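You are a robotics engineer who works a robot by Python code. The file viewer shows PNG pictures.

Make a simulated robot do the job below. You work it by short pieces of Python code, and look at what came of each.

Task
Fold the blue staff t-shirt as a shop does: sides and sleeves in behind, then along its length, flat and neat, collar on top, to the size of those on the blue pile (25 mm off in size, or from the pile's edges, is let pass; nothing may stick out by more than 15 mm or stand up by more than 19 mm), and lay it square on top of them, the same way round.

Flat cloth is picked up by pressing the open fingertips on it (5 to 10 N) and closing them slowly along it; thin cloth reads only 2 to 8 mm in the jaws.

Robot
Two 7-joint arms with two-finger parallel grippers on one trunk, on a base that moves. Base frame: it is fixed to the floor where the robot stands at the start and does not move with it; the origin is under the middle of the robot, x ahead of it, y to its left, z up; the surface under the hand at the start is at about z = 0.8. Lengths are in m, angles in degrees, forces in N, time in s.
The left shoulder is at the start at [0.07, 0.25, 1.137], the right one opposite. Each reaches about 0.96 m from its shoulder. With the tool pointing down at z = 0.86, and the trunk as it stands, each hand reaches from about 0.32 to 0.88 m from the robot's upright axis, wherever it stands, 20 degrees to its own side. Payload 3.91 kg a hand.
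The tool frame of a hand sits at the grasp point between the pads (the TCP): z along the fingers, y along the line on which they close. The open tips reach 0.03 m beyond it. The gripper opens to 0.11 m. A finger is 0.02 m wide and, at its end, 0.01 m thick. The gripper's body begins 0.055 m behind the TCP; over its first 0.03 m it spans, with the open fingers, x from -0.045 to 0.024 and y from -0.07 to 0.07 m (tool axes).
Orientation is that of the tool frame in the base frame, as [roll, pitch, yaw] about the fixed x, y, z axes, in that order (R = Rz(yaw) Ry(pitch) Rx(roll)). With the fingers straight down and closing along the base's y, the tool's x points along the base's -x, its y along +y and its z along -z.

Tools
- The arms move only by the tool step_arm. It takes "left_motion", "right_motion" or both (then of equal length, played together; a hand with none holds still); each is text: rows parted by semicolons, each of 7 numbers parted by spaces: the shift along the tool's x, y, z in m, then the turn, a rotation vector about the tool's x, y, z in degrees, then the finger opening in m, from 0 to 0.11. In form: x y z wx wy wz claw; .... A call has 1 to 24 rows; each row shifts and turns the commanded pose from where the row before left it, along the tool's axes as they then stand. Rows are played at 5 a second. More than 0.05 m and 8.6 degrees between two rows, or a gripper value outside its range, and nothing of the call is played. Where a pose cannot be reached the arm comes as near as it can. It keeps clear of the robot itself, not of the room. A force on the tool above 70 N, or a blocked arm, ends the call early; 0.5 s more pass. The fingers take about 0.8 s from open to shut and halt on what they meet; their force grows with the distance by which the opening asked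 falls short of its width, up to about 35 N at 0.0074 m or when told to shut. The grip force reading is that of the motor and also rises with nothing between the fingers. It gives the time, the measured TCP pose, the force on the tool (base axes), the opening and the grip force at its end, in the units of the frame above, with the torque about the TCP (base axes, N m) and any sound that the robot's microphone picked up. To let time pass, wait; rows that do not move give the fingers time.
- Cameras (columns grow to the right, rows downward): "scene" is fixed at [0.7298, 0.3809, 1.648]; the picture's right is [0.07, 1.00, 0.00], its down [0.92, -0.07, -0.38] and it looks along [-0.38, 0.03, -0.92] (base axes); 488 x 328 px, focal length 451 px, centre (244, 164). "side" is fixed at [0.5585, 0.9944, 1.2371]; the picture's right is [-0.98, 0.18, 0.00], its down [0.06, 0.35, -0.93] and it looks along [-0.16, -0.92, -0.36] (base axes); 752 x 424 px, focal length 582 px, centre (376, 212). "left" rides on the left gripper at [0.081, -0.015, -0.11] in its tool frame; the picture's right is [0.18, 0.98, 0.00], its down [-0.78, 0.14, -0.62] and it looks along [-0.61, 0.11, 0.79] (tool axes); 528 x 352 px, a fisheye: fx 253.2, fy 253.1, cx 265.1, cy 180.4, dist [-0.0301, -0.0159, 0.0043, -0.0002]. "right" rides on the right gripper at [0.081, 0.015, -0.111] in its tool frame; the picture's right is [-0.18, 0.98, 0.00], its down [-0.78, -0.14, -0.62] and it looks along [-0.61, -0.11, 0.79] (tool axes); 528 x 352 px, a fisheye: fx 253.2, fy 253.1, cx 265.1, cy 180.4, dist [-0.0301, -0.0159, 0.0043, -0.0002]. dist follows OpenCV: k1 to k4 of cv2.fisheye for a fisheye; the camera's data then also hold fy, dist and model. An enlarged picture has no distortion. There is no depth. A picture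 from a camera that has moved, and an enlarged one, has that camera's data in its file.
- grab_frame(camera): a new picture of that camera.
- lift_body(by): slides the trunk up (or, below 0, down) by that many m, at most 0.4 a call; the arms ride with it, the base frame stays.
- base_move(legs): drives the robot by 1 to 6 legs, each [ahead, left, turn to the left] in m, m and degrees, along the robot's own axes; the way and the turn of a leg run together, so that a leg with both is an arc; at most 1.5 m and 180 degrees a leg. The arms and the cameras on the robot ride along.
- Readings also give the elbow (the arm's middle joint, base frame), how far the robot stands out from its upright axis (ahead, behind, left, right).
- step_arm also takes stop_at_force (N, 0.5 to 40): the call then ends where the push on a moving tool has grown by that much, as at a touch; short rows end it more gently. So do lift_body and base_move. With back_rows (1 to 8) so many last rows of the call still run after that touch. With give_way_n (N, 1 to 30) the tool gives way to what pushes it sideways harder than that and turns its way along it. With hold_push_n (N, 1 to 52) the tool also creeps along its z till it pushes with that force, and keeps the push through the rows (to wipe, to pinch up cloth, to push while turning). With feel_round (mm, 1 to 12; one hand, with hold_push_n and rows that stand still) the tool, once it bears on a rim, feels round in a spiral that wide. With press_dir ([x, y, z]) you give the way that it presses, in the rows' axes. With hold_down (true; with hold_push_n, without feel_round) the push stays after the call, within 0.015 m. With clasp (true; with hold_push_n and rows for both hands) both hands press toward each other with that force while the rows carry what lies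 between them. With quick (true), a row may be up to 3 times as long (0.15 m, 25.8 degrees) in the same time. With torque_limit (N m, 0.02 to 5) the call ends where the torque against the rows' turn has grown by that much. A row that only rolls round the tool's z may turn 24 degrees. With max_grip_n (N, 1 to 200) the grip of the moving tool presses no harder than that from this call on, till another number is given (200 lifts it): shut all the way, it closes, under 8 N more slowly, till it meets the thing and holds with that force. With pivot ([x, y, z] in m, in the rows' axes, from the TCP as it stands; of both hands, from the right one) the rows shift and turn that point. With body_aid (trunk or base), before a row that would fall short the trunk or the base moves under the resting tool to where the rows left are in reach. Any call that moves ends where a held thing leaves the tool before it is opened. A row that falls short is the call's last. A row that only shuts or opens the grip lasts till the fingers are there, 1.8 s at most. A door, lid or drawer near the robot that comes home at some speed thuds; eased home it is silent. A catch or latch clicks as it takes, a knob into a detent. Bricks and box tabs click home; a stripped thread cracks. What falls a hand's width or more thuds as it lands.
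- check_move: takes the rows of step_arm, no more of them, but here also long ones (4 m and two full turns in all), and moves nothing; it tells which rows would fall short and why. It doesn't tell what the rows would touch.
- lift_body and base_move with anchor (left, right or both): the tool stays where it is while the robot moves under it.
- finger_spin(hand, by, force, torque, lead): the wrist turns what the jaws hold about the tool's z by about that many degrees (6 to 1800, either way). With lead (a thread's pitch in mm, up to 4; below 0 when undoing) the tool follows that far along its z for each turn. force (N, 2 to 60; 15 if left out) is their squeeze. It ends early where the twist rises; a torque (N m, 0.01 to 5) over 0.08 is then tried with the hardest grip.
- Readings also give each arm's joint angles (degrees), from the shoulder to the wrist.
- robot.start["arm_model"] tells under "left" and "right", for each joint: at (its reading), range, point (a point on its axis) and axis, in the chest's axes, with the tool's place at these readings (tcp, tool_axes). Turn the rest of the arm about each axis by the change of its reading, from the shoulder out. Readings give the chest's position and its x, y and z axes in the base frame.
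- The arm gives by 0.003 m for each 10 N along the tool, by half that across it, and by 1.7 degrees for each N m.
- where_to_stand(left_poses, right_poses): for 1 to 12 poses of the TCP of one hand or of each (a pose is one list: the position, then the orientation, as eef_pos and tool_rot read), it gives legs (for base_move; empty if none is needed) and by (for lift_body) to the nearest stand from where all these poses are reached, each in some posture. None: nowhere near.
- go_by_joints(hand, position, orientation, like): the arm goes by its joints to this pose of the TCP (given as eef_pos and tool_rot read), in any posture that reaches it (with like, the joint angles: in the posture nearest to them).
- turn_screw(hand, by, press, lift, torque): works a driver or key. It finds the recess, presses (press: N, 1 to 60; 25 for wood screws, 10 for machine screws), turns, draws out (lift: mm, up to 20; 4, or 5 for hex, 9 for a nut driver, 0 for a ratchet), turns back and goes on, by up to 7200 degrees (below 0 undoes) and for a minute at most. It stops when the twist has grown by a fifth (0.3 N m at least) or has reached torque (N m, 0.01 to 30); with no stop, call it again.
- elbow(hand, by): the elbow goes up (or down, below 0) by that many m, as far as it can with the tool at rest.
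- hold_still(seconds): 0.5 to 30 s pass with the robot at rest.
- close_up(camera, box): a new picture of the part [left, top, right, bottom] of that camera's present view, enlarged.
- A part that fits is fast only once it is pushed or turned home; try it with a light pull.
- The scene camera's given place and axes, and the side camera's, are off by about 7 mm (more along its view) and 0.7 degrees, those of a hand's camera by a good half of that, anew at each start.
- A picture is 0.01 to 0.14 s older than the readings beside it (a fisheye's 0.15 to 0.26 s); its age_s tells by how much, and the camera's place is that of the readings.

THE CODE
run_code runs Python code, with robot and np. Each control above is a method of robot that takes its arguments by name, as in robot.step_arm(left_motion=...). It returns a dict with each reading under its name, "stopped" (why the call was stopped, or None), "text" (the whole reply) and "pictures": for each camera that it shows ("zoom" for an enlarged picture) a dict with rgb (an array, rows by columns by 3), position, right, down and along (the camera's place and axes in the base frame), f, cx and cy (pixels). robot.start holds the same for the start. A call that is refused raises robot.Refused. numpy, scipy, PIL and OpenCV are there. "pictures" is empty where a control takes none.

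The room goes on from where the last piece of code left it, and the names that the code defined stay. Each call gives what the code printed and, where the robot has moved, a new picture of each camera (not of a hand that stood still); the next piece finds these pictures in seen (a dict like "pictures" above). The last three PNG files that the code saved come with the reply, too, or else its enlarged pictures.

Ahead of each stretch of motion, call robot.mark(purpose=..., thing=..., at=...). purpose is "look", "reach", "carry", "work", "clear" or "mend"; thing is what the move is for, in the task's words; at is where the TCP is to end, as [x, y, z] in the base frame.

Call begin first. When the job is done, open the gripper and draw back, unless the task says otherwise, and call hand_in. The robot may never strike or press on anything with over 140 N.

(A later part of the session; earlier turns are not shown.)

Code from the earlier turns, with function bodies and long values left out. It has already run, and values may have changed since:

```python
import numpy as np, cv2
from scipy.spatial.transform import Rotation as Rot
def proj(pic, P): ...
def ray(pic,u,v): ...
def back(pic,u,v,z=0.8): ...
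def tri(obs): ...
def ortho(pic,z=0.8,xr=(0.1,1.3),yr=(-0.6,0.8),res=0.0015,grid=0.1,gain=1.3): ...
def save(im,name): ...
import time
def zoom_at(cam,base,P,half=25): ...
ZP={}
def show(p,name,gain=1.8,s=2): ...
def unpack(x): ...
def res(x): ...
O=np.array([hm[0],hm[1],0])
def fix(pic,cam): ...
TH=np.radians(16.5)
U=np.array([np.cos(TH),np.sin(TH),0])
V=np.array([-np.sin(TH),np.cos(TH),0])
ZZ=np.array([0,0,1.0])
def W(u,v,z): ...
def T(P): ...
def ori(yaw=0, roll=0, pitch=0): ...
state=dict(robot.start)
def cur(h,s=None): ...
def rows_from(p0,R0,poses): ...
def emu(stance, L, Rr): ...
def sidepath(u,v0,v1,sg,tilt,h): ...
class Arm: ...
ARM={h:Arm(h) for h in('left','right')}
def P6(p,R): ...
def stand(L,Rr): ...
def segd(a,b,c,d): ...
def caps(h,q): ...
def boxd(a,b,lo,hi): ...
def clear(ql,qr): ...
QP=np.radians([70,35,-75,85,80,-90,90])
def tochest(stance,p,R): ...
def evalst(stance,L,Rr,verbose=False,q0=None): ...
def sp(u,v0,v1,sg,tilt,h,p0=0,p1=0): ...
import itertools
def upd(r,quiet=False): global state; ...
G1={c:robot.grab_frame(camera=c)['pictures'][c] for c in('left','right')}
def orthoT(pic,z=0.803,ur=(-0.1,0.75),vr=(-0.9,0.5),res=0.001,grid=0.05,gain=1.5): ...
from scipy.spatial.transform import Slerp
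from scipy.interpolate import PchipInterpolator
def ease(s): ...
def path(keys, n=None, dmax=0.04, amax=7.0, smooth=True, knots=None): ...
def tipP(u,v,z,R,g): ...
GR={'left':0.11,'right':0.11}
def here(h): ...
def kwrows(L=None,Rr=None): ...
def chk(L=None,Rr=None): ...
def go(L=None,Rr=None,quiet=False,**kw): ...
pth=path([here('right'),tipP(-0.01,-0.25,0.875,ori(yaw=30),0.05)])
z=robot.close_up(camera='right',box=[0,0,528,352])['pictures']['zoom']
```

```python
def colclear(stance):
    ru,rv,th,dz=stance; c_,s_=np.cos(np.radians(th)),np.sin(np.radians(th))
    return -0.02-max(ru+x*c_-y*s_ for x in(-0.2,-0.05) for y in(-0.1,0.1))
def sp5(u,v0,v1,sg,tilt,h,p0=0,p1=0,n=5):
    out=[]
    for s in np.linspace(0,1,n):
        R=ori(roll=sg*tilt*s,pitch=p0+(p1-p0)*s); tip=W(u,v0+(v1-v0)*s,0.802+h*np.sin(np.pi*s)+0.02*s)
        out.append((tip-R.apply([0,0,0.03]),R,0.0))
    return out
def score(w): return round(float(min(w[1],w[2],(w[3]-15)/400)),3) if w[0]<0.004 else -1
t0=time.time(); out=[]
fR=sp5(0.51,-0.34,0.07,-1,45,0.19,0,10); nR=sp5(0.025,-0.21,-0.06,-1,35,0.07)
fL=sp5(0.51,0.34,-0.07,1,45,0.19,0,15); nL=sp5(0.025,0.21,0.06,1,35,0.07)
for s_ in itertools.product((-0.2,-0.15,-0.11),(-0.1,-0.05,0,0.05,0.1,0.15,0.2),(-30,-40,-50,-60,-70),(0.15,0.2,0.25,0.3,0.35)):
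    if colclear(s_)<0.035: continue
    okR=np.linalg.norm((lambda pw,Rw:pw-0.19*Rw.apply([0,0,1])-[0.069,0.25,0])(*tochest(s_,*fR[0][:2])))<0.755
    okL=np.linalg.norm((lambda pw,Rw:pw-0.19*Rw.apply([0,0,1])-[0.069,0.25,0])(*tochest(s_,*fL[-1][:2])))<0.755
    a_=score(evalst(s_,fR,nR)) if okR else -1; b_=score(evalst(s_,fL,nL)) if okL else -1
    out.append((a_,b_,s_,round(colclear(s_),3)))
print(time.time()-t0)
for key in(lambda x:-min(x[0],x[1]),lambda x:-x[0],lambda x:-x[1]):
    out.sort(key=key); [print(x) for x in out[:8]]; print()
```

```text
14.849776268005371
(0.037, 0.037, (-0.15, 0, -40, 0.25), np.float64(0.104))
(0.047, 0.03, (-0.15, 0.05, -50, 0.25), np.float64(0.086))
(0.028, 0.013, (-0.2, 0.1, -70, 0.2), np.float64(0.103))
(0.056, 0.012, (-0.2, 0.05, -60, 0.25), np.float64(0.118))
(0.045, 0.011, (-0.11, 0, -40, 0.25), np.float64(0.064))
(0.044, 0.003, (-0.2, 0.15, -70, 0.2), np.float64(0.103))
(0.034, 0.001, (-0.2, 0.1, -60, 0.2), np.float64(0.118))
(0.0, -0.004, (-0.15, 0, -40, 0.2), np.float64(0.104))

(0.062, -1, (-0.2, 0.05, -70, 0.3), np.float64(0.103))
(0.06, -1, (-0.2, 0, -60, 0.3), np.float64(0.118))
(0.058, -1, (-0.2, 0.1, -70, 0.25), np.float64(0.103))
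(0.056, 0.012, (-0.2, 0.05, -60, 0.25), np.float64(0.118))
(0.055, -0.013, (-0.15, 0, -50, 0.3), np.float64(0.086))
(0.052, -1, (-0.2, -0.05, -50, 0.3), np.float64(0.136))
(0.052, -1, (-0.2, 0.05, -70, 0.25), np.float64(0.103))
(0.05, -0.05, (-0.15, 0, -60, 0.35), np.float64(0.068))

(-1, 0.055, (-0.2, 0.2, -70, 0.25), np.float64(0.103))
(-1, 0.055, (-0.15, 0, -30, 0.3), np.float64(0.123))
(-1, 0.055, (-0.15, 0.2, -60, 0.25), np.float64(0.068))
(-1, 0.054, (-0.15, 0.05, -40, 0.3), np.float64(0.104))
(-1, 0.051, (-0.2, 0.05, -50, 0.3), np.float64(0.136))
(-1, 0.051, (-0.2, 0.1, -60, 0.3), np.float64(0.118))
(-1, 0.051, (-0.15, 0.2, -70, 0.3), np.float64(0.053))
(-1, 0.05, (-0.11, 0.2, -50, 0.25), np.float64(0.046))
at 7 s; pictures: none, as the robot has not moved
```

```python
SA=(-0.15,0.025,-45,0.25)
print(evalst(SA,fR,nR,True)); print(evalst(SA,fL,nL,True))
SA2=(-0.15,0.025,-45,0.2)
print(evalst(SA2,fR,nR,True)); print(evalst(SA2,fL,nL,True))
def tonow(stance,p,R,dz_now=None):
    # pose that, ridden along to the stand, becomes (p,R)
    ru,rv,th,dz=stance; x,y,h=state['robot x, y, heading']
    M=Rot.from_euler('z',h,degrees=True)*Rot.from_euler('z',TH+np.radians(th)).inv()
    return M.apply(p-W(ru,rv,0))+np.array([x,y,0])-(dz-(state['chest position'][2]-1.1365))*ZZ,M*R
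pL,RL,_=tipP(0.50,-0.32,0.93,ori(),0.05)
q,ep,er=ARM['left'].ik(*tochest(SA,pL,RL),QP.copy()); print(np.round(np.degrees(q)),ep,er); qL0=q
p_,R_=tonow(SA,pL,RL); print(p_,R_.as_euler('xyz',degrees=True),T(p_))
```

```text
0 0.0 0.281 0.155 [ 58.  12. -79.  32.  69. -66.  66.] [  40.   25. -101.  110.   36.  -80.   50.]
1 0.0 0.307 0.09 [ 58.  45. -76.  85.  67. -68.  85.] [  44.   17. -106.  117.   34.  -95.   62.]
2 0.0 0.253 0.051 [ 52.  67. -71. 106.  69. -56.  86.] [  52.    4. -116.  116.   40. -103.   78.]
3 0.0 0.242 0.073 [ 37.  81. -73. 109.  69. -25.  79.] [  53.   -9. -125.  108.   45. -106.   88.]
4 0.0 0.278 0.092 [ 33.  77. -95.  89.  52.  16.  93.] [  42.  -15. -128.   93.   39. -113.   85.]
[np.float64(5.649072404600839e-13), np.float64(0.24157096391222138), np.float64(0.05087851640731755), np.float64(32.000111947199514)]
0 0.0 0.253 0.035 [ 24.  88. -89.  84.  97. -26.  38.] [   0.  -18. -102.   77.    4.  -95.   57.]
1 0.0 0.198 0.047 [ 34.  94. -76. 109.  69. -58.  70.] [  2. -11. -95.  95.   9. -98.  52.]
2 0.0 0.192 0.045 [ 43.  81. -69. 114.  62. -91.  79.] [  6.  -4. -91. 105.  18. -95.  51.]
3 0.0 0.241 0.073 [  56.   59.  -85.  100.   56. -103.   87.] [ 10.   4. -88. 108.  29. -85.  47.]
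4 0.0 0.285 0.129 [  57.   31. -100.   64.   55.  -99.   85.] [ 11.  11. -84. 104.  40. -72.  36.]
[np.float64(1.043397336734031e-14), np.float64(0.19153197586907267), np.float64(0.035002014902062756), np.float64(64.30485590206064)]
0 0.0 0.289 0.125 [ 60.  18. -80.  44.  70. -71.  73.] [  47.   26. -103.  117.   41.  -83.   54.]
1 0.0 0.276 0.053 [ 62.  47. -76.  89.  70. -72.  86.] [  54.   15. -109.  123.   42.  -96.   70.]
2 0.0 0.215 0.006 [ 57.  69. -71. 109.  72. -60.  86.] [  64.   -1. -119.  122.   52. -100.   87.]
3 0.0 0.198 0.023 [ 43.  85. -74. 113.  73. -29.  79.] [  63.  -14. -125.  114.   56. -104.   95.]
4 0.0 0.23 0.067 [ 34.  84. -93.  97.  46.  12.  99.] [  51.  -20. -129.  100.   51. -113.   93.]
[np.float64(2.6044153076116463e-11), np.float64(0.19757898831771387), np.float64(0.005765499038936028), np.float64(44.357855862589396)]
0 0.0 0.205 0.043 [ 28.  94. -90.  91.  95. -29.  39.] [   4.  -19. -105.   84.    9. -102.   61.]
1 0.0 0.149 0.029 [ 35.  99. -72. 113.  73. -62.  67.] [   7.  -13.  -99.  100.   15. -104.   59.]
2 0.0 0.145 -0.005 [ 43.  84. -62. 117.  65. -96.  78.] [ 15.  -7. -96. 110.  26. -99.  62.]
3 0.0 0.197 0.023 [  62.   62.  -86.  105.   60. -107.   87.] [ 19.   2. -94. 114.  35. -87.  58.]
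4 0.0 0.265 0.088 [  63.   34. -104.   73.   60. -101.   88.] [ 20.  11. -90. 111.  43. -73.  47.]
[np.float64(1.8261906950686306e-15), np.float64(0.144540682045184), np.float64(-0.005288742987240878), np.float64(72.80157407879523)]
[ 66.  27. -84.  63.  73. -76.  82.] 1.2412670766236366e-16 3.7172082540504885e-14
[0.70387125 0.21426757 0.9099    ] [-180.    0. -135.] [ 0.43306993 -0.16916974  0.9099    ]
at 7 s; pictures: none, as the robot has not moved
```

```python
robot.mark(purpose='reach',thing='blue staff t-shirt, right sleeve and hem corner',at=list(W(0.51,-0.34,0.83)))
upd(robot.lift_body(by=0.05),True)
p_,R_=tonow(SA,pL,RL); print(p_)
try:
    r=upd(robot.go_by_joints(hand='left',position=list(p_),orientation=list(R_.as_euler('xyz',degrees=True)),like=list(np.degrees(qL0))))
    print(r['text'])
except robot.Refused as e: print('refused',e)
```

```text
[0.70387125 0.21426757 0.9608    ]
t 14.2 stopped None
  left tip uvz [ 0.4333 -0.169   0.9308] F [-0.4, 0.8, -0.7] w 0.1099 gf 0.1 q [64.7, 27.6, -80.3, 64.7, 70.6, -78.3, 82.0]
  right tip uvz [-0.0113 -0.25    0.9257] F [0.1, -0.1, 0.0] w 0.0489 gf 0.1 q [68.2, 13.4, -113.4, 120.2, 56.5, -77.9, 68.4]
time: 14.2
left_eef_pos: [0.704, 0.2146, 0.9608]
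left_tool_rot: [-179.9, -0.1, -135.2]
left_ft_force: [-0.4, 0.8, -0.7]
left_torque: [-0.11, -0.05, 0.0]
left_grip_width: 0.1099
left_finger_force: 0.1
left_joint angles: [64.7, 27.6, -80.3, 64.7, 70.6, -78.3, 82.0]
left_elbow: [0.4001, 0.4179, 1.2348]
right_eef_pos: [0.3008, 0.0104, 0.9557]
right_tool_rot: [179.7, 0.2, -133.6]
right_ft_force: [0.1, -0.1, 0.0]
right_torque: [0.01, 0.01, 0.0]
right_grip_width: 0.0489
right_finger_force: 0.1
right_joint angles: [68.2, 13.4, -113.4, 120.2, 56.5, -77.9, 68.4]
right_elbow: [0.4319, -0.3251, 1.2339]
trunk travel left (down, up): [-0.822, 0.118]
robot x, y, heading: [0.0003, -0.0014, 0.0]
stands out: [0.76, 0.29, 0.5, 0.4]
chest position: [0.0055, 0.001, 1.3867]
chest axes: [[1.0, -0.0001, -0.0041], [0.0001, 1.0, -0.0007], [0.0041, 0.0007, 1.0]]
at 14 s; pictures: scene, right, left, side
```

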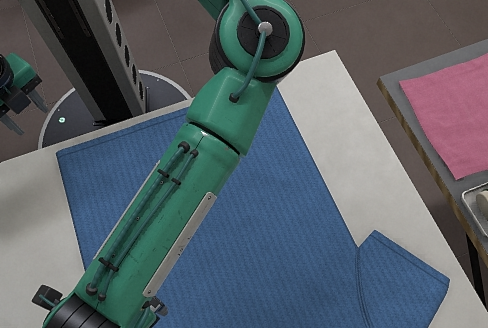

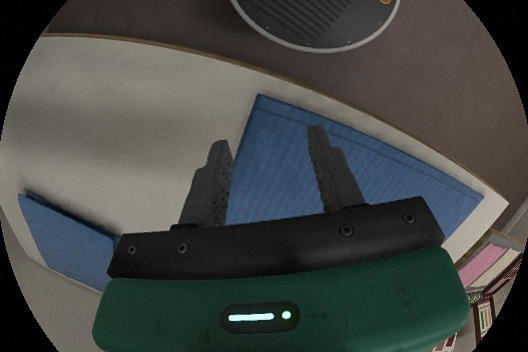

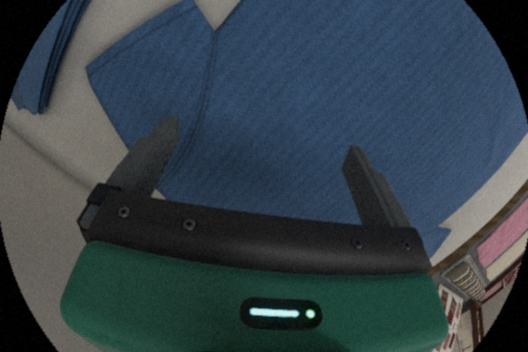

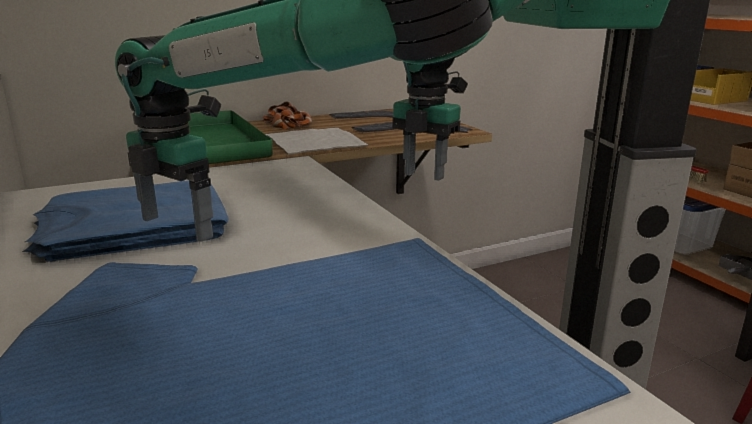

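```python
fR9=sp5(0.51,-0.34,0.07,-1,45,0.19,0,10,9); nR9=sp5(0.025,-0.21,-0.06,-1,35,0.07,n=9)
fL9=sp5(0.51,0.34,-0.07,1,45,0.19,0,15,9); nL9=sp5(0.025,0.21,0.06,1,35,0.07,n=9)
up=lambda P_,h:(P_[0]+h*ZZ,P_[1],P_[2])
for s_ in[(-0.15,0.025,-45,0),(-0.16,0.035,-45,0),(-0.14,0.015,-45,0),(-0.15,0.04,-50,0)]:
    print(s_,emu(s_,fR9+[up(fR9[-1],0.08),up(fL9[0],0.08)]+fL9,nR9+[up(nR9[-1],0.08),up(nL9[0],0.08)]+nL9)['text'])
```

```text
(-0.15, 0.025, -45, 0) right hand would fall short: row 11, 12, 13, 14, 15, 16 (row 11: the arm would meet the robot's body; short by 0.22 m and 30.0 degrees; another posture of the arm reaches the last pose; with body_aid the robot looks for a place from which the rows are in reach)
(-0.16, 0.035, -45, 0) right hand would fall short: row 10, 11, 12, 13, 14, 15 (row 10: the arm would meet the robot's body; short by 0.015 m and 0.0 degrees; another posture of the arm reaches the last pose; with body_aid the robot looks for a place from which the rows are in reach)
(-0.14, 0.015, -45, 0) right hand would fall short: row 11, 12, 13, 14, 15, 16, 17 (row 11: the arm would meet the robot's body; short by 0.231 m and 32.0 degrees; another posture of the arm reaches the last pose; with body_aid the robot looks for a place from which the rows are in reach)
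(-0.15, 0.04, -50, 0) right hand would fall short: row 10, 11, 12, 13, 14, 15, 16 (row 10: the arm would meet the robot's body; short by 0.055 m and 0.0 degrees; another posture of the arm reaches the last pose; with body_aid the robot looks for a place from which the rows are in reach)
at 14 s; pictures: scene, side
```

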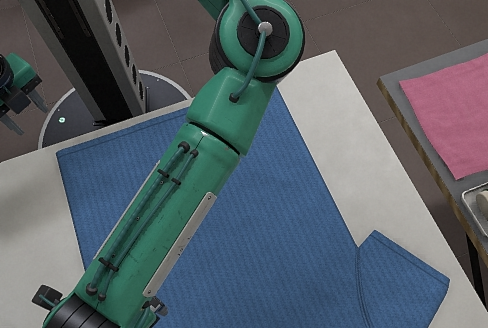

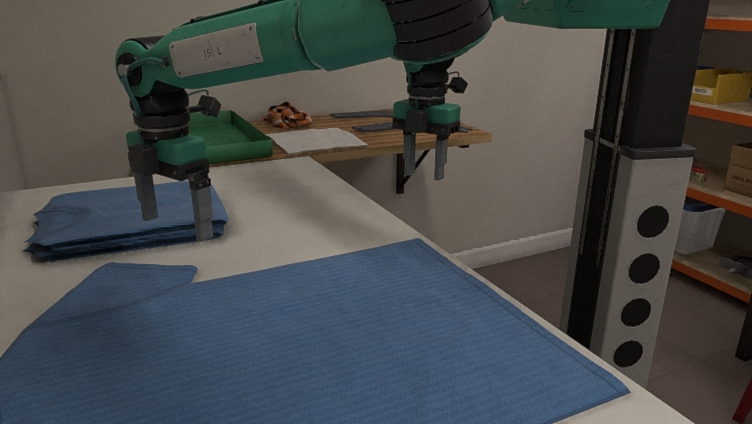

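```python
for s_ in[(-0.17,0.04,-52,0),(-0.19,0.05,-58,0),(-0.16,0.03,-50,0)]:
    print(s_,emu(s_,fR9+[up(fR9[-1],0.05)],nR9+[up(nR9[-1],0.05)])['text'][:200])
for s_ in[(-0.15,0.15,-50,0),(-0.15,0.2,-55,0),(-0.15,0.25,-60,0),(-0.15,0.3,-65,0),(-0.2,0.2,-65,0),(-0.2,0.15,-55,0),(-0.12,0.25,-50,0)]:
    print(s_,round(colclear(s_),3),emu(s_,[up(fL9[0],0.08)]+fL9,[up(nL9[0],0.08)]+nL9)['text'][:200])
```

```text
(-0.17, 0.04, -52, 0) every row is in reach
(-0.19, 0.05, -58, 0) every row is in reach
(-0.16, 0.03, -50, 0) right hand would fall short: row 9, 10 (row 9: the arm would meet the robot's body; short by 0.007 m and 1.0 degrees; another posture of the arm reaches the last pose; with body_aid the robot looks fo
(-0.15, 0.15, -50, 0) 0.086 every row is in reach
(-0.15, 0.2, -55, 0) 0.077 every row is in reach
(-0.15, 0.25, -60, 0) 0.068 every row is in reach
(-0.15, 0.3, -65, 0) 0.061 left hand would fall short: row 10 (row 10: joint 4 at its end (1 is at the shoulder); short by 0.007 m and 0.0 degrees; the last pose is in reach with the trunk moved by -0.15 m; with body_aid the ro
(-0.2, 0.2, -65, 0) 0.111 right hand would fall short: row 1, 2, 3 (row 1: the arm would meet the robot's body; short by 0.045 m and 2.0 degrees; another posture of the arm reaches the last pose; with body_aid the robot looks 
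(-0.2, 0.15, -55, 0) 0.127 right hand would fall short: row 1, 2, 3, 4 (row 1: the arm would meet the robot's body; short by 0.059 m and 1.0 degrees; another posture of the arm reaches the last pose; with body_aid the robot loo
(-0.12, 0.25, -50, 0) 0.056 left hand would fall short: row 10 (row 10: the arm is stretched; short by 0.014 m and 1.0 degrees; the last pose is in reach with the trunk moved by -0.05 m; with body_aid the robot looks for a place
at 14 s; pictures: scene, side
```

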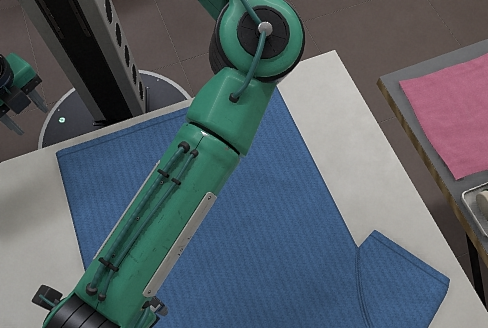

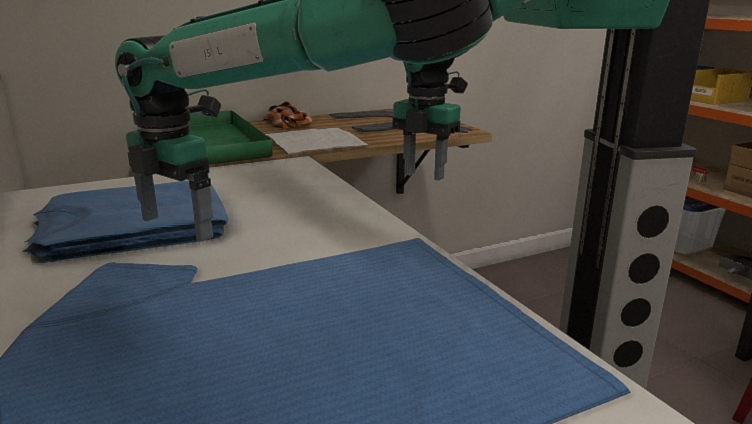

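```python
def legto(ru,rv,th):
    x,y,h=state['robot x, y, heading']; d=(W(ru,rv,0)-[x,y,0]); d=Rot.from_euler('z',-h,degrees=True).apply(d)[:2]
    dt=(np.degrees(TH)+th-h+180)%360-180; a=np.radians(dt)
    if abs(a)>1e-4:
        M=np.array([[np.sin(a),-(1-np.cos(a))],[1-np.cos(a),np.sin(a)]])/a; d=np.linalg.solve(M,d)
    return [float(d[0]),float(d[1]),float(dt)]
def whereami():
    x,y,h=state['robot x, y, heading']; return np.round(T([x,y,0])[:2],4),round(h-np.degrees(TH),2),round(state['chest position'][2]-1.1365,3)
leg=legto(-0.185,0.05,-56); print(leg)
r=upd(robot.base_move(legs=[leg])); print(whereami()); print(r['text'])
```

```text
[-0.0395073749686884, 0.25706780696516235, -39.5]
t 16.5 stopped None
  left tip uvz [ 0.3872 -0.4069  0.9307] F [0.2, -0.1, -0.1] w 0.1099 gf 0.2 q [64.7, 27.5, -80.3, 64.7, 70.6, -78.3, 82.0]
  right tip uvz [-0.0093 -0.1917  0.9258] F [0.0, -0.1, -0.2] w 0.0489 gf 0.2 q [68.3, 13.5, -113.3, 120.3, 56.5, -77.9, 68.4]
(array([-0.1943,  0.0497]), np.float64(-55.1), 0.25)
time: 16.5
left_eef_pos: [0.7275, -0.0267, 0.9607]
left_tool_rot: [180.0, -0.1, -174.0]
left_ft_force: [0.2, -0.1, -0.1]
left_torque: [0.0, 0.04, 0.0]
left_grip_width: 0.1099
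left_finger_force: 0.2
left_joint angles: [64.7, 27.5, -80.3, 64.7, 70.6, -78.3, 82.0]
left_elbow: [0.6191, 0.3229, 1.2349]
right_eef_pos: [0.286, 0.0668, 0.9558]
right_tool_rot: [179.6, 0.2, -172.4]
right_ft_force: [0.0, -0.1, -0.2]
right_torque: [0.01, -0.01, 0.01]
right_grip_width: 0.0489
right_finger_force: 0.2
right_joint angles: [68.3, 13.5, -113.3, 120.3, 56.5, -77.9, 68.4]
right_elbow: [0.1778, -0.276, 1.234]
trunk travel left (down, up): [-0.822, 0.118]
robot x, y, heading: [0.0402, 0.2459, -38.6]
stands out: [0.76, 0.29, 0.49, 0.4]
chest position: [0.0496, 0.2443, 1.3868]
chest axes: [[0.7794, -0.6265, -0.0043], [0.6265, 0.7794, 0.0004], [0.0031, -0.003, 1.0]]
at 17 s; pictures: scene, right, left, side
```

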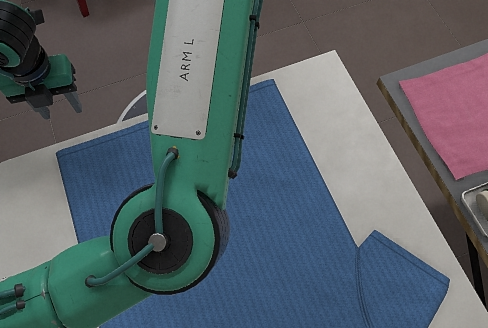

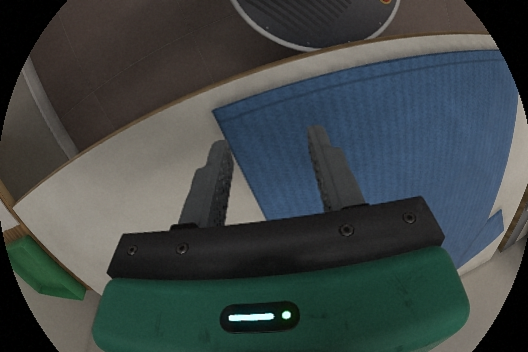

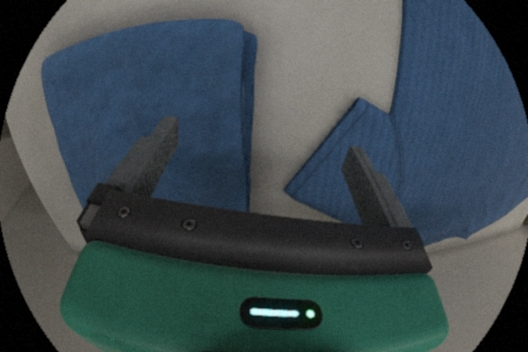

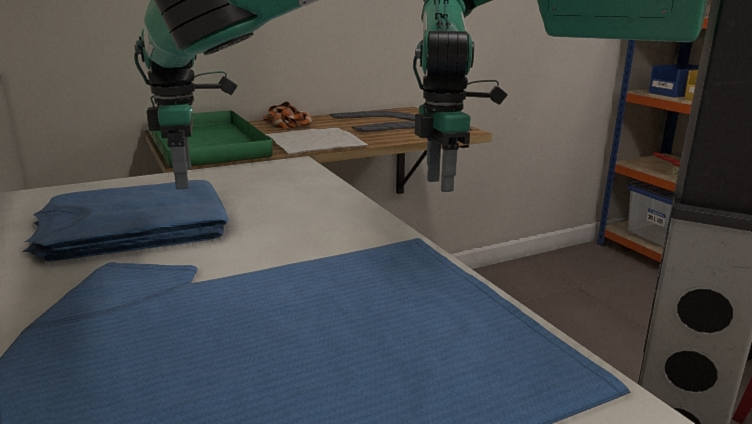

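```python
S1=dict(seen)
zl=robot.close_up(camera='left',box=[270,80,420,230])['pictures']['zoom']
zr=robot.close_up(camera='right',box=[170,50,330,210])['pictures']['zoom']
A1=np.hstack([orthoT(zl,ur=(0.35,0.6),vr=(-0.45,-0.2),res=0.0005,gain=2),orthoT(fix(zl,'left'),ur=(0.35,0.6),vr=(-0.45,-0.2),res=0.0005,gain=2)])
A2=np.hstack([orthoT(zr,ur=(-0.05,0.15),vr=(-0.35,-0.1),res=0.0005,gain=2),orthoT(fix(zr,'right'),ur=(-0.05,0.15),vr=(-0.35,-0.1),res=0.0005,gain=2)])
save(np.vstack([A1,A2]),'a.png')
save(orthoT(S1['left'],z=0.828,ur=(0.25,0.72),vr=(-0.78,-0.33),res=0.0005,gain=1.8),'b.png')
show(zl,'c.png',2.2,2)
```

```text
at 17 s; pictures: a.png, b.png, c.png
```

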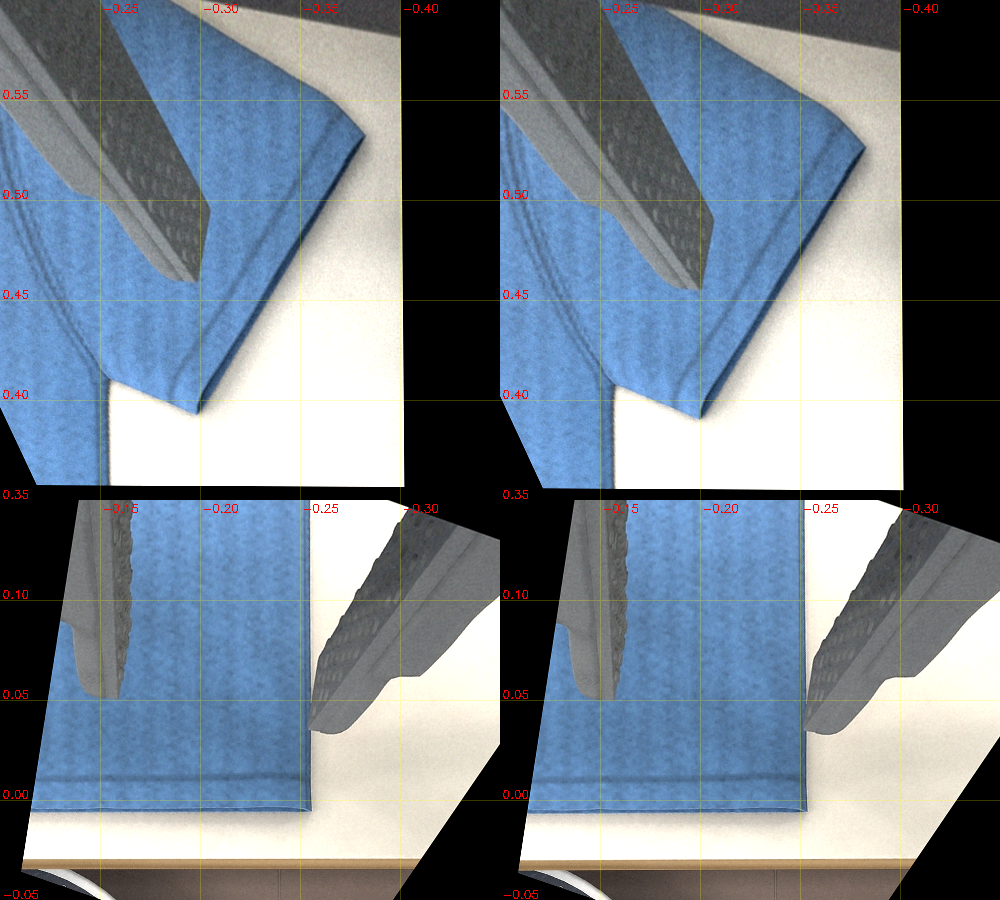

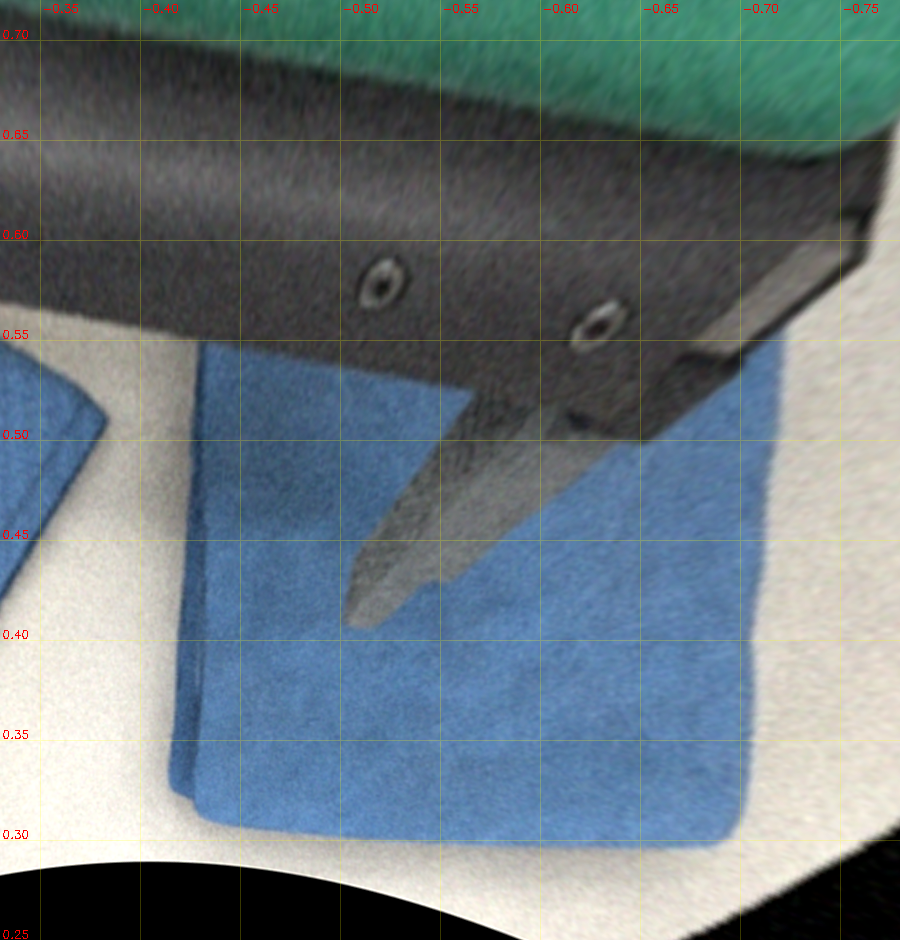

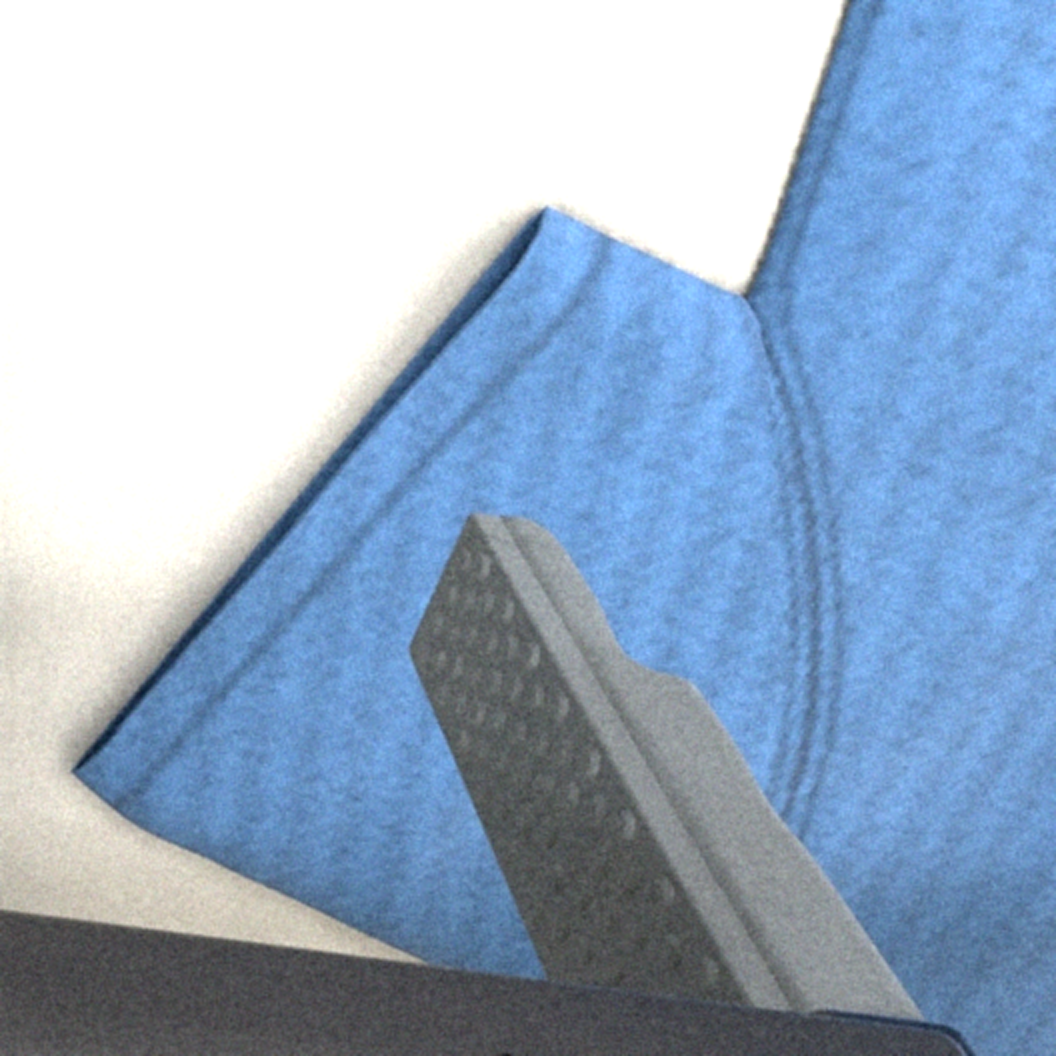

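```python
def both(kl,kr,**kw):
    n=max(len(path(kl,**kw)),len(path(kr,**kw)))
    return path(kl,n=n,**kw),path(kr,n=n,**kw)
gL=(0.52,-0.339); gR=(0.02,-0.221); w0=0.045
L,Rr=both([here('left'),tipP(0.505,-0.345,0.85,ori(),w0),tipP(*gL,0.813,ori(),w0)],[here('right'),tipP(0.017,-0.218,0.85,ori(),w0),tipP(*gR,0.813,ori(),w0)],dmax=0.03)
print(len(L)); c_=chk(L,Rr)
if 'every row' in c_['text']: go(L,Rr)
```

```text
9
every row is in reach
t 19.3 stopped None
  left tip uvz [ 0.5208 -0.3389  0.8124] F [-0.2, 0.4, -0.2] w 0.0451 gf 0.1 q [57.8, 24.7, -76.6, 34.4, 73.7, -65.6, 65.0]
  right tip uvz [ 0.0212 -0.2199  0.8135] F [-0.1, 0.0, 0.0] w 0.0459 gf 0.0 q [62.3, 10.8, -119.0, 102.0, 52.6, -66.5, 51.3]
at 19 s; pictures: scene, right, left, side
```

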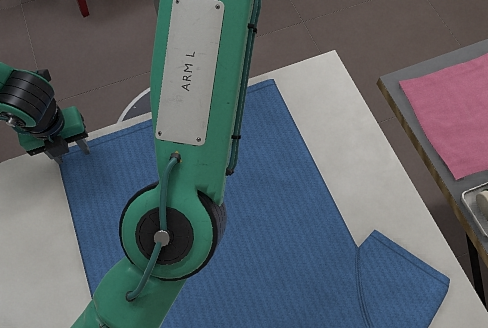

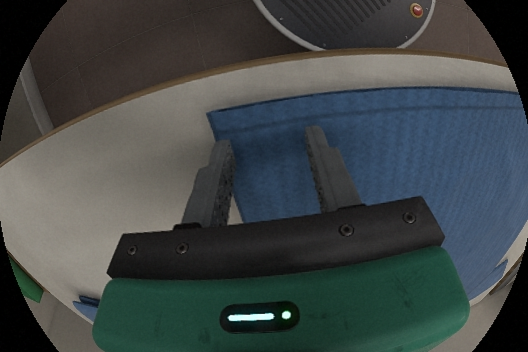

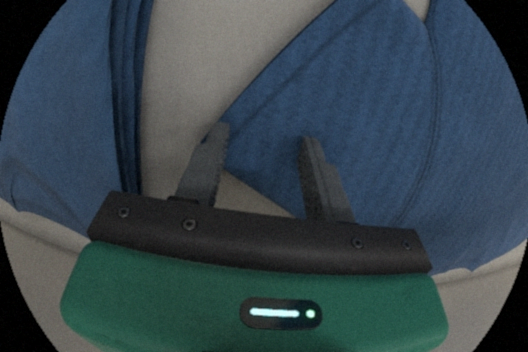

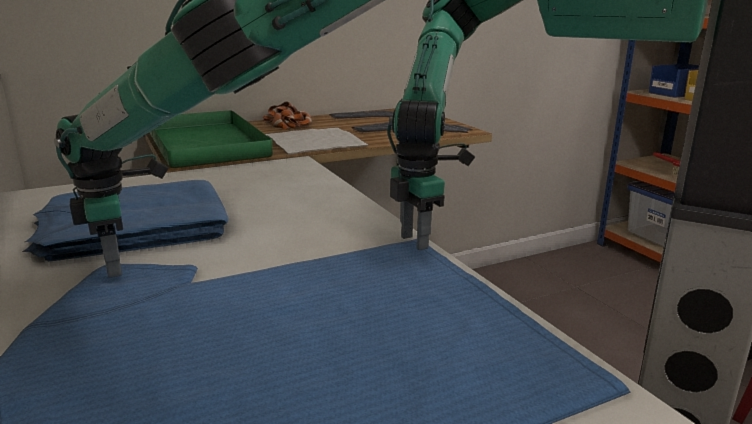

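```python
def pinch_rows(h,dirv,w0,nstill=5,ws=None,k=0.5):
    p,R=cur(h); ws=ws or list(np.arange(w0-0.005,0.0099,-0.005))+[0.0]
    out=[(p,R,w0)]*nstill
    for w in ws: out.append((p+dirv*k*(w0-max(w,0.006)),R,w))
    return out+[out[-1]]*3
L=pinch_rows('left',V,w0); Rr=pinch_rows('right',V,w0); print(len(L))
robot.mark(purpose='reach',thing='blue staff t-shirt, right sleeve and hem corner',at=list(W(0.52,-0.32,0.83)))
r=go(L,Rr,hold_push_n=7); print(r['text'])
def fz(name='a.png',cams=('left','right'),box=(170,70,370,230),gain=2.2):
    ims=[np.clip(robot.close_up(camera=c,box=list(box))['pictures']['zoom']['rgb']*gain,0,255).astype(np.uint8) for c in cams]
    save(np.hstack(ims),name)
fz()
```

```text
16
t 22.7 stopped None
  left tip uvz [ 0.5201 -0.3213  0.8039] F [1.4, -1.2, 6.8] w 0.0038 gf 13.2 q [56.0, 27.5, -76.1, 38.7, 72.8, -64.6, 66.3]
  right tip uvz [ 0.0208 -0.2016  0.8025] F [0.8, -2.2, 7.3] w 0.0035 gf 34.6 q [60.1, 9.1, -119.2, 100.8, 50.6, -67.1, 52.8]
time: 22.7
left_eef_pos: [0.8304, 0.0934, 0.8339]
left_tool_rot: [-179.5, 0.0, -163.7]
left_ft_force: [1.4, -1.2, 6.8]
left_mean force: [1.13, -1.13, 6.7]
left_torque: [-0.12, 0.05, -0.01]
left_grip_width: 0.0038
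left_finger_force: 13.2
left_joint angles: [56.0, 27.5, -76.1, 38.7, 72.8, -64.6, 66.3]
left_elbow: [0.5979, 0.3402, 1.1871]
right_eef_pos: [0.3176, 0.0662, 0.8325]
right_tool_rot: [-179.7, 0.2, -163.5]
right_ft_force: [0.8, -2.2, 7.3]
right_mean force: [0.5, -2.06, 7.24]
right_torque: [0.0, -0.05, -0.01]
right_grip_width: 0.0035
right_finger_force: 34.6
right_joint angles: [60.1, 9.1, -119.2, 100.8, 50.6, -67.1, 52.8]
right_elbow: [0.1789, -0.239, 1.18]
left joints allow a turn about the tool's z of: [230.0, -110.0]
right joints allow a turn about the tool's z of: [190.0, -240.0]
trunk travel left (down, up): [-0.822, 0.118]
robot x, y, heading: [0.0403, 0.246, -38.6]
stands out: [0.77, 0.29, 0.49, 0.36]
chest position: [0.0494, 0.2464, 1.3867]
chest axes: [[0.7797, -0.6262, -0.0033], [0.6262, 0.7797, -0.0005], [0.0029, -0.0017, 1.0]]
at 23 s; pictures: scene, right, left, side, a.png
```

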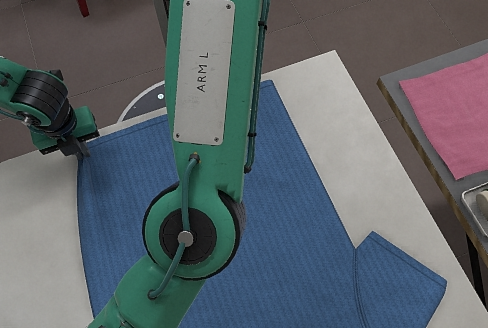

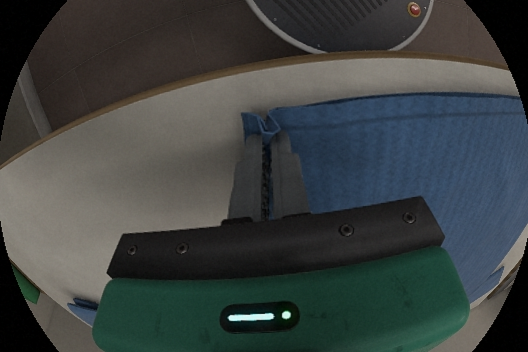

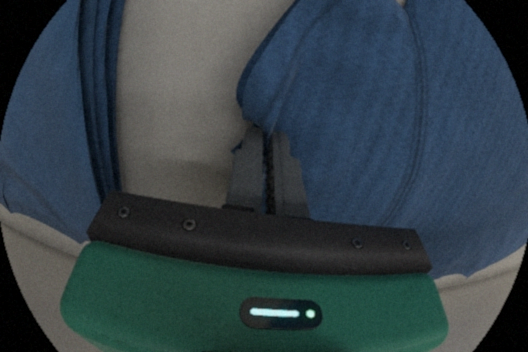

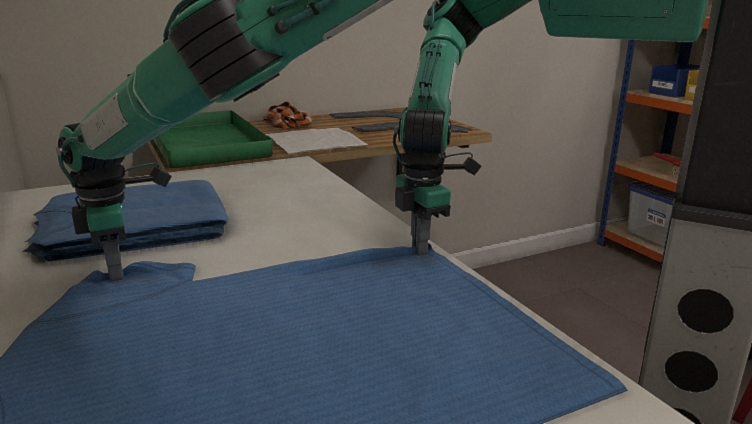

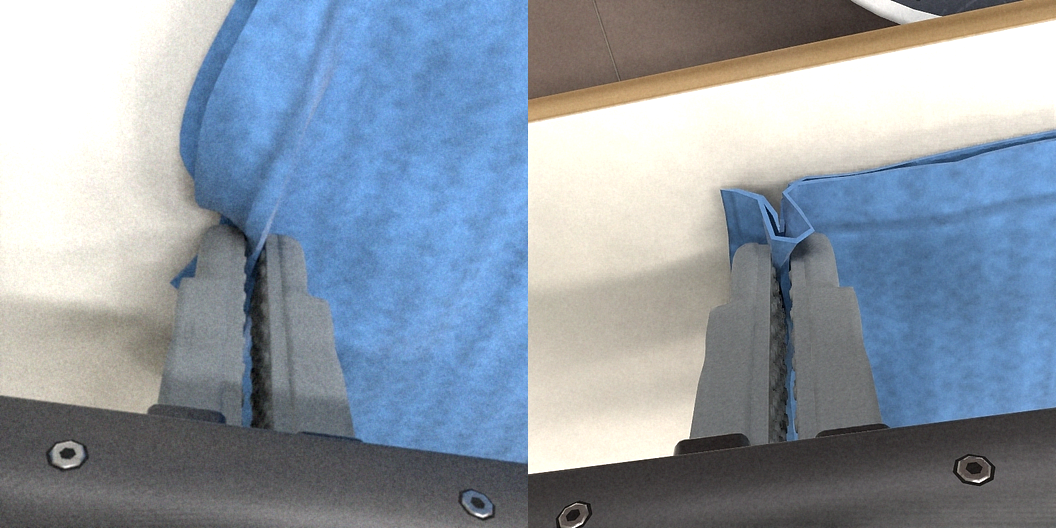

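```python
def tip(h): p,R=cur(h); return T(p+R.apply([0,0,0.03]))
def arc(h,v1,z1,roll1,n,kh=0.85,pitch1=0,du=0,g=0.0):
    u0,v0,z0=tip(h); Rr_=abs(v1-v0)/2; out=[]
    for s in np.arange(1,n+1)/n:
        s=0.6*s+0.4*ease(s); a=np.pi*s
        c_=0.75*(1-np.cos(a))/2+0.25*s
        R=ori(roll=roll1*s,pitch=pitch1*s)
        out.append(tipP(u0+du*s,v0+(v1-v0)*c_,z0+(z1-z0)*s+(kh*Rr_-0.3*(z1-z0))*np.sin(a),R,g))
    return out
L=arc('left',0.022,0.822,-45,20,pitch1=5); Rr=arc('right',-0.096,0.820,-35,20,kh=0.9)
for a_,b_ in zip(L,Rr):
    ta=T(a_[0]+a_[1].apply([0,0,.03])); tb=T(b_[0]+b_[1].apply([0,0,.03])); print(np.round(ta,3),np.round(tb,3),round(np.linalg.norm(ta-tb),3))
c_=chk(L,Rr)
if 'every row' in c_['text']:
    robot.mark(purpose='work',thing='blue staff t-shirt, fold right side and sleeve in',at=list(L[-1][0]))
    go(L,Rr); fz()
```

```text
[ 0.52  -0.318  0.819] [ 0.021 -0.201  0.807] 0.513
[ 0.52  -0.312  0.836] [ 0.021 -0.199  0.813] 0.513
[ 0.52  -0.303  0.855] [ 0.021 -0.196  0.819] 0.512
[ 0.52  -0.291  0.875] [ 0.021 -0.192  0.826] 0.511
[ 0.52  -0.275  0.895] [ 0.021 -0.187  0.832] 0.511
[ 0.52  -0.256  0.913] [ 0.021 -0.181  0.839] 0.51
[ 0.52  -0.233  0.929] [ 0.021 -0.174  0.844] 0.51
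[ 0.52  -0.207  0.942] [ 0.021 -0.166  0.849] 0.51
[ 0.52  -0.179  0.95 ] [ 0.021 -0.158  0.852] 0.509
[ 0.52  -0.15   0.953] [ 0.021 -0.149  0.854] 0.509
[ 0.52  -0.12   0.952] [ 0.021 -0.14   0.854] 0.509
[ 0.52  -0.092  0.946] [ 0.021 -0.131  0.853] 0.509
[ 0.52  -0.066  0.935] [ 0.021 -0.123  0.85 ] 0.51
[ 0.52  -0.043  0.921] [ 0.021 -0.116  0.847] 0.51
[ 0.52  -0.024  0.905] [ 0.021 -0.11   0.842] 0.511
[ 0.52  -0.008  0.887] [ 0.021 -0.105  0.838] 0.511
[0.52  0.004 0.869] [ 0.021 -0.102  0.833] 0.512
[0.52  0.013 0.852] [ 0.021 -0.099  0.828] 0.512
[0.52  0.018 0.836] [ 0.021 -0.097  0.824] 0.513
[0.52  0.022 0.822] [ 0.021 -0.096  0.82 ] 0.513
every row is in reach
t 27.5 stopped None
  left tip uvz [0.5181 0.0246 0.8208] F [-0.3, -0.1, -0.3] w 0.0035 gf 12.3 q [-21.8, 71.5, -24.7, 84.0, 158.1, -16.6, -20.0]
  right tip uvz [ 0.021  -0.0953  0.818 ] F [-0.1, 0.4, -0.2] w 0.0035 gf 35.3 q [47.4, -16.1, -128.2, 91.3, 36.7, -106.4, 73.4]
at 28 s; pictures: scene, right, left, side, a.png
```

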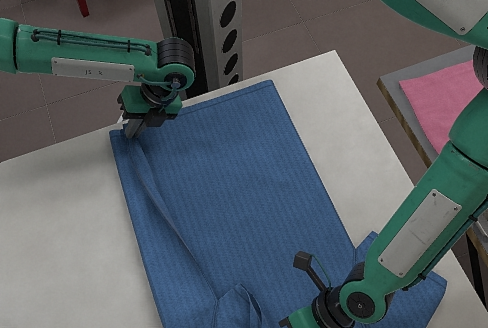

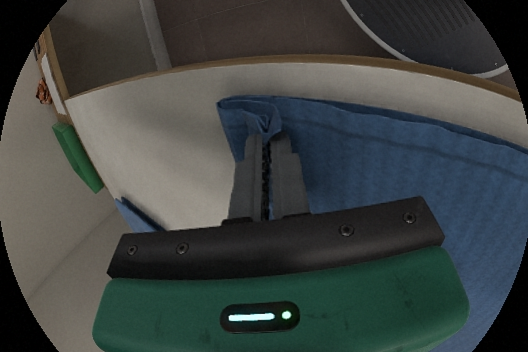

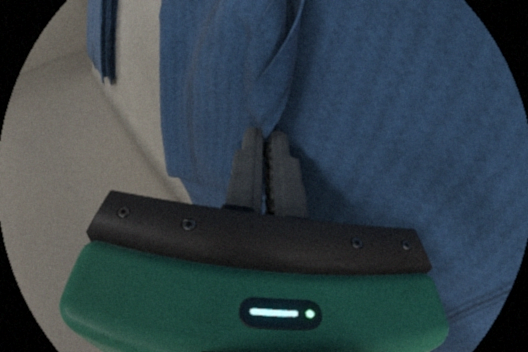

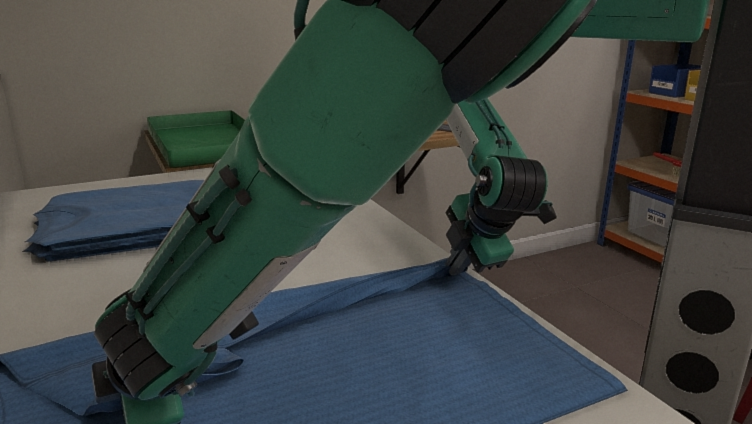

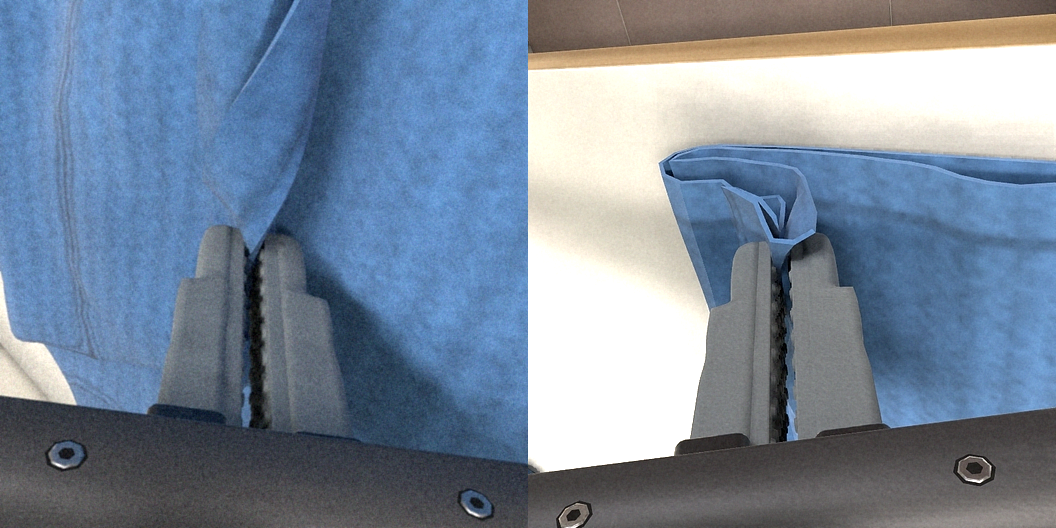

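```python
S2=dict(seen)
zs=robot.close_up(camera='scene',box=[70,100,330,328])['pictures']['zoom']
show(zs,'a.png',1.7,2)
save(np.hstack([orthoT(fix(S2['scene'],'scene'),z=0.806,ur=(-0.05,0.75),vr=(-0.25,0.3)),orthoT(S2['left'],z=0.806,ur=(-0.05,0.75),vr=(-0.25,0.15),gain=2),orthoT(S2['right'],z=0.806,ur=(-0.05,0.75),vr=(-0.25,0.15),gain=2)]),'b.png')
zs=robot.close_up(camera='side',box=[0,230,500,424])['pictures']['zoom']
show(zs,'c.png',2,2)
```

```text
at 28 s; pictures: a.png, b.png, c.png
```

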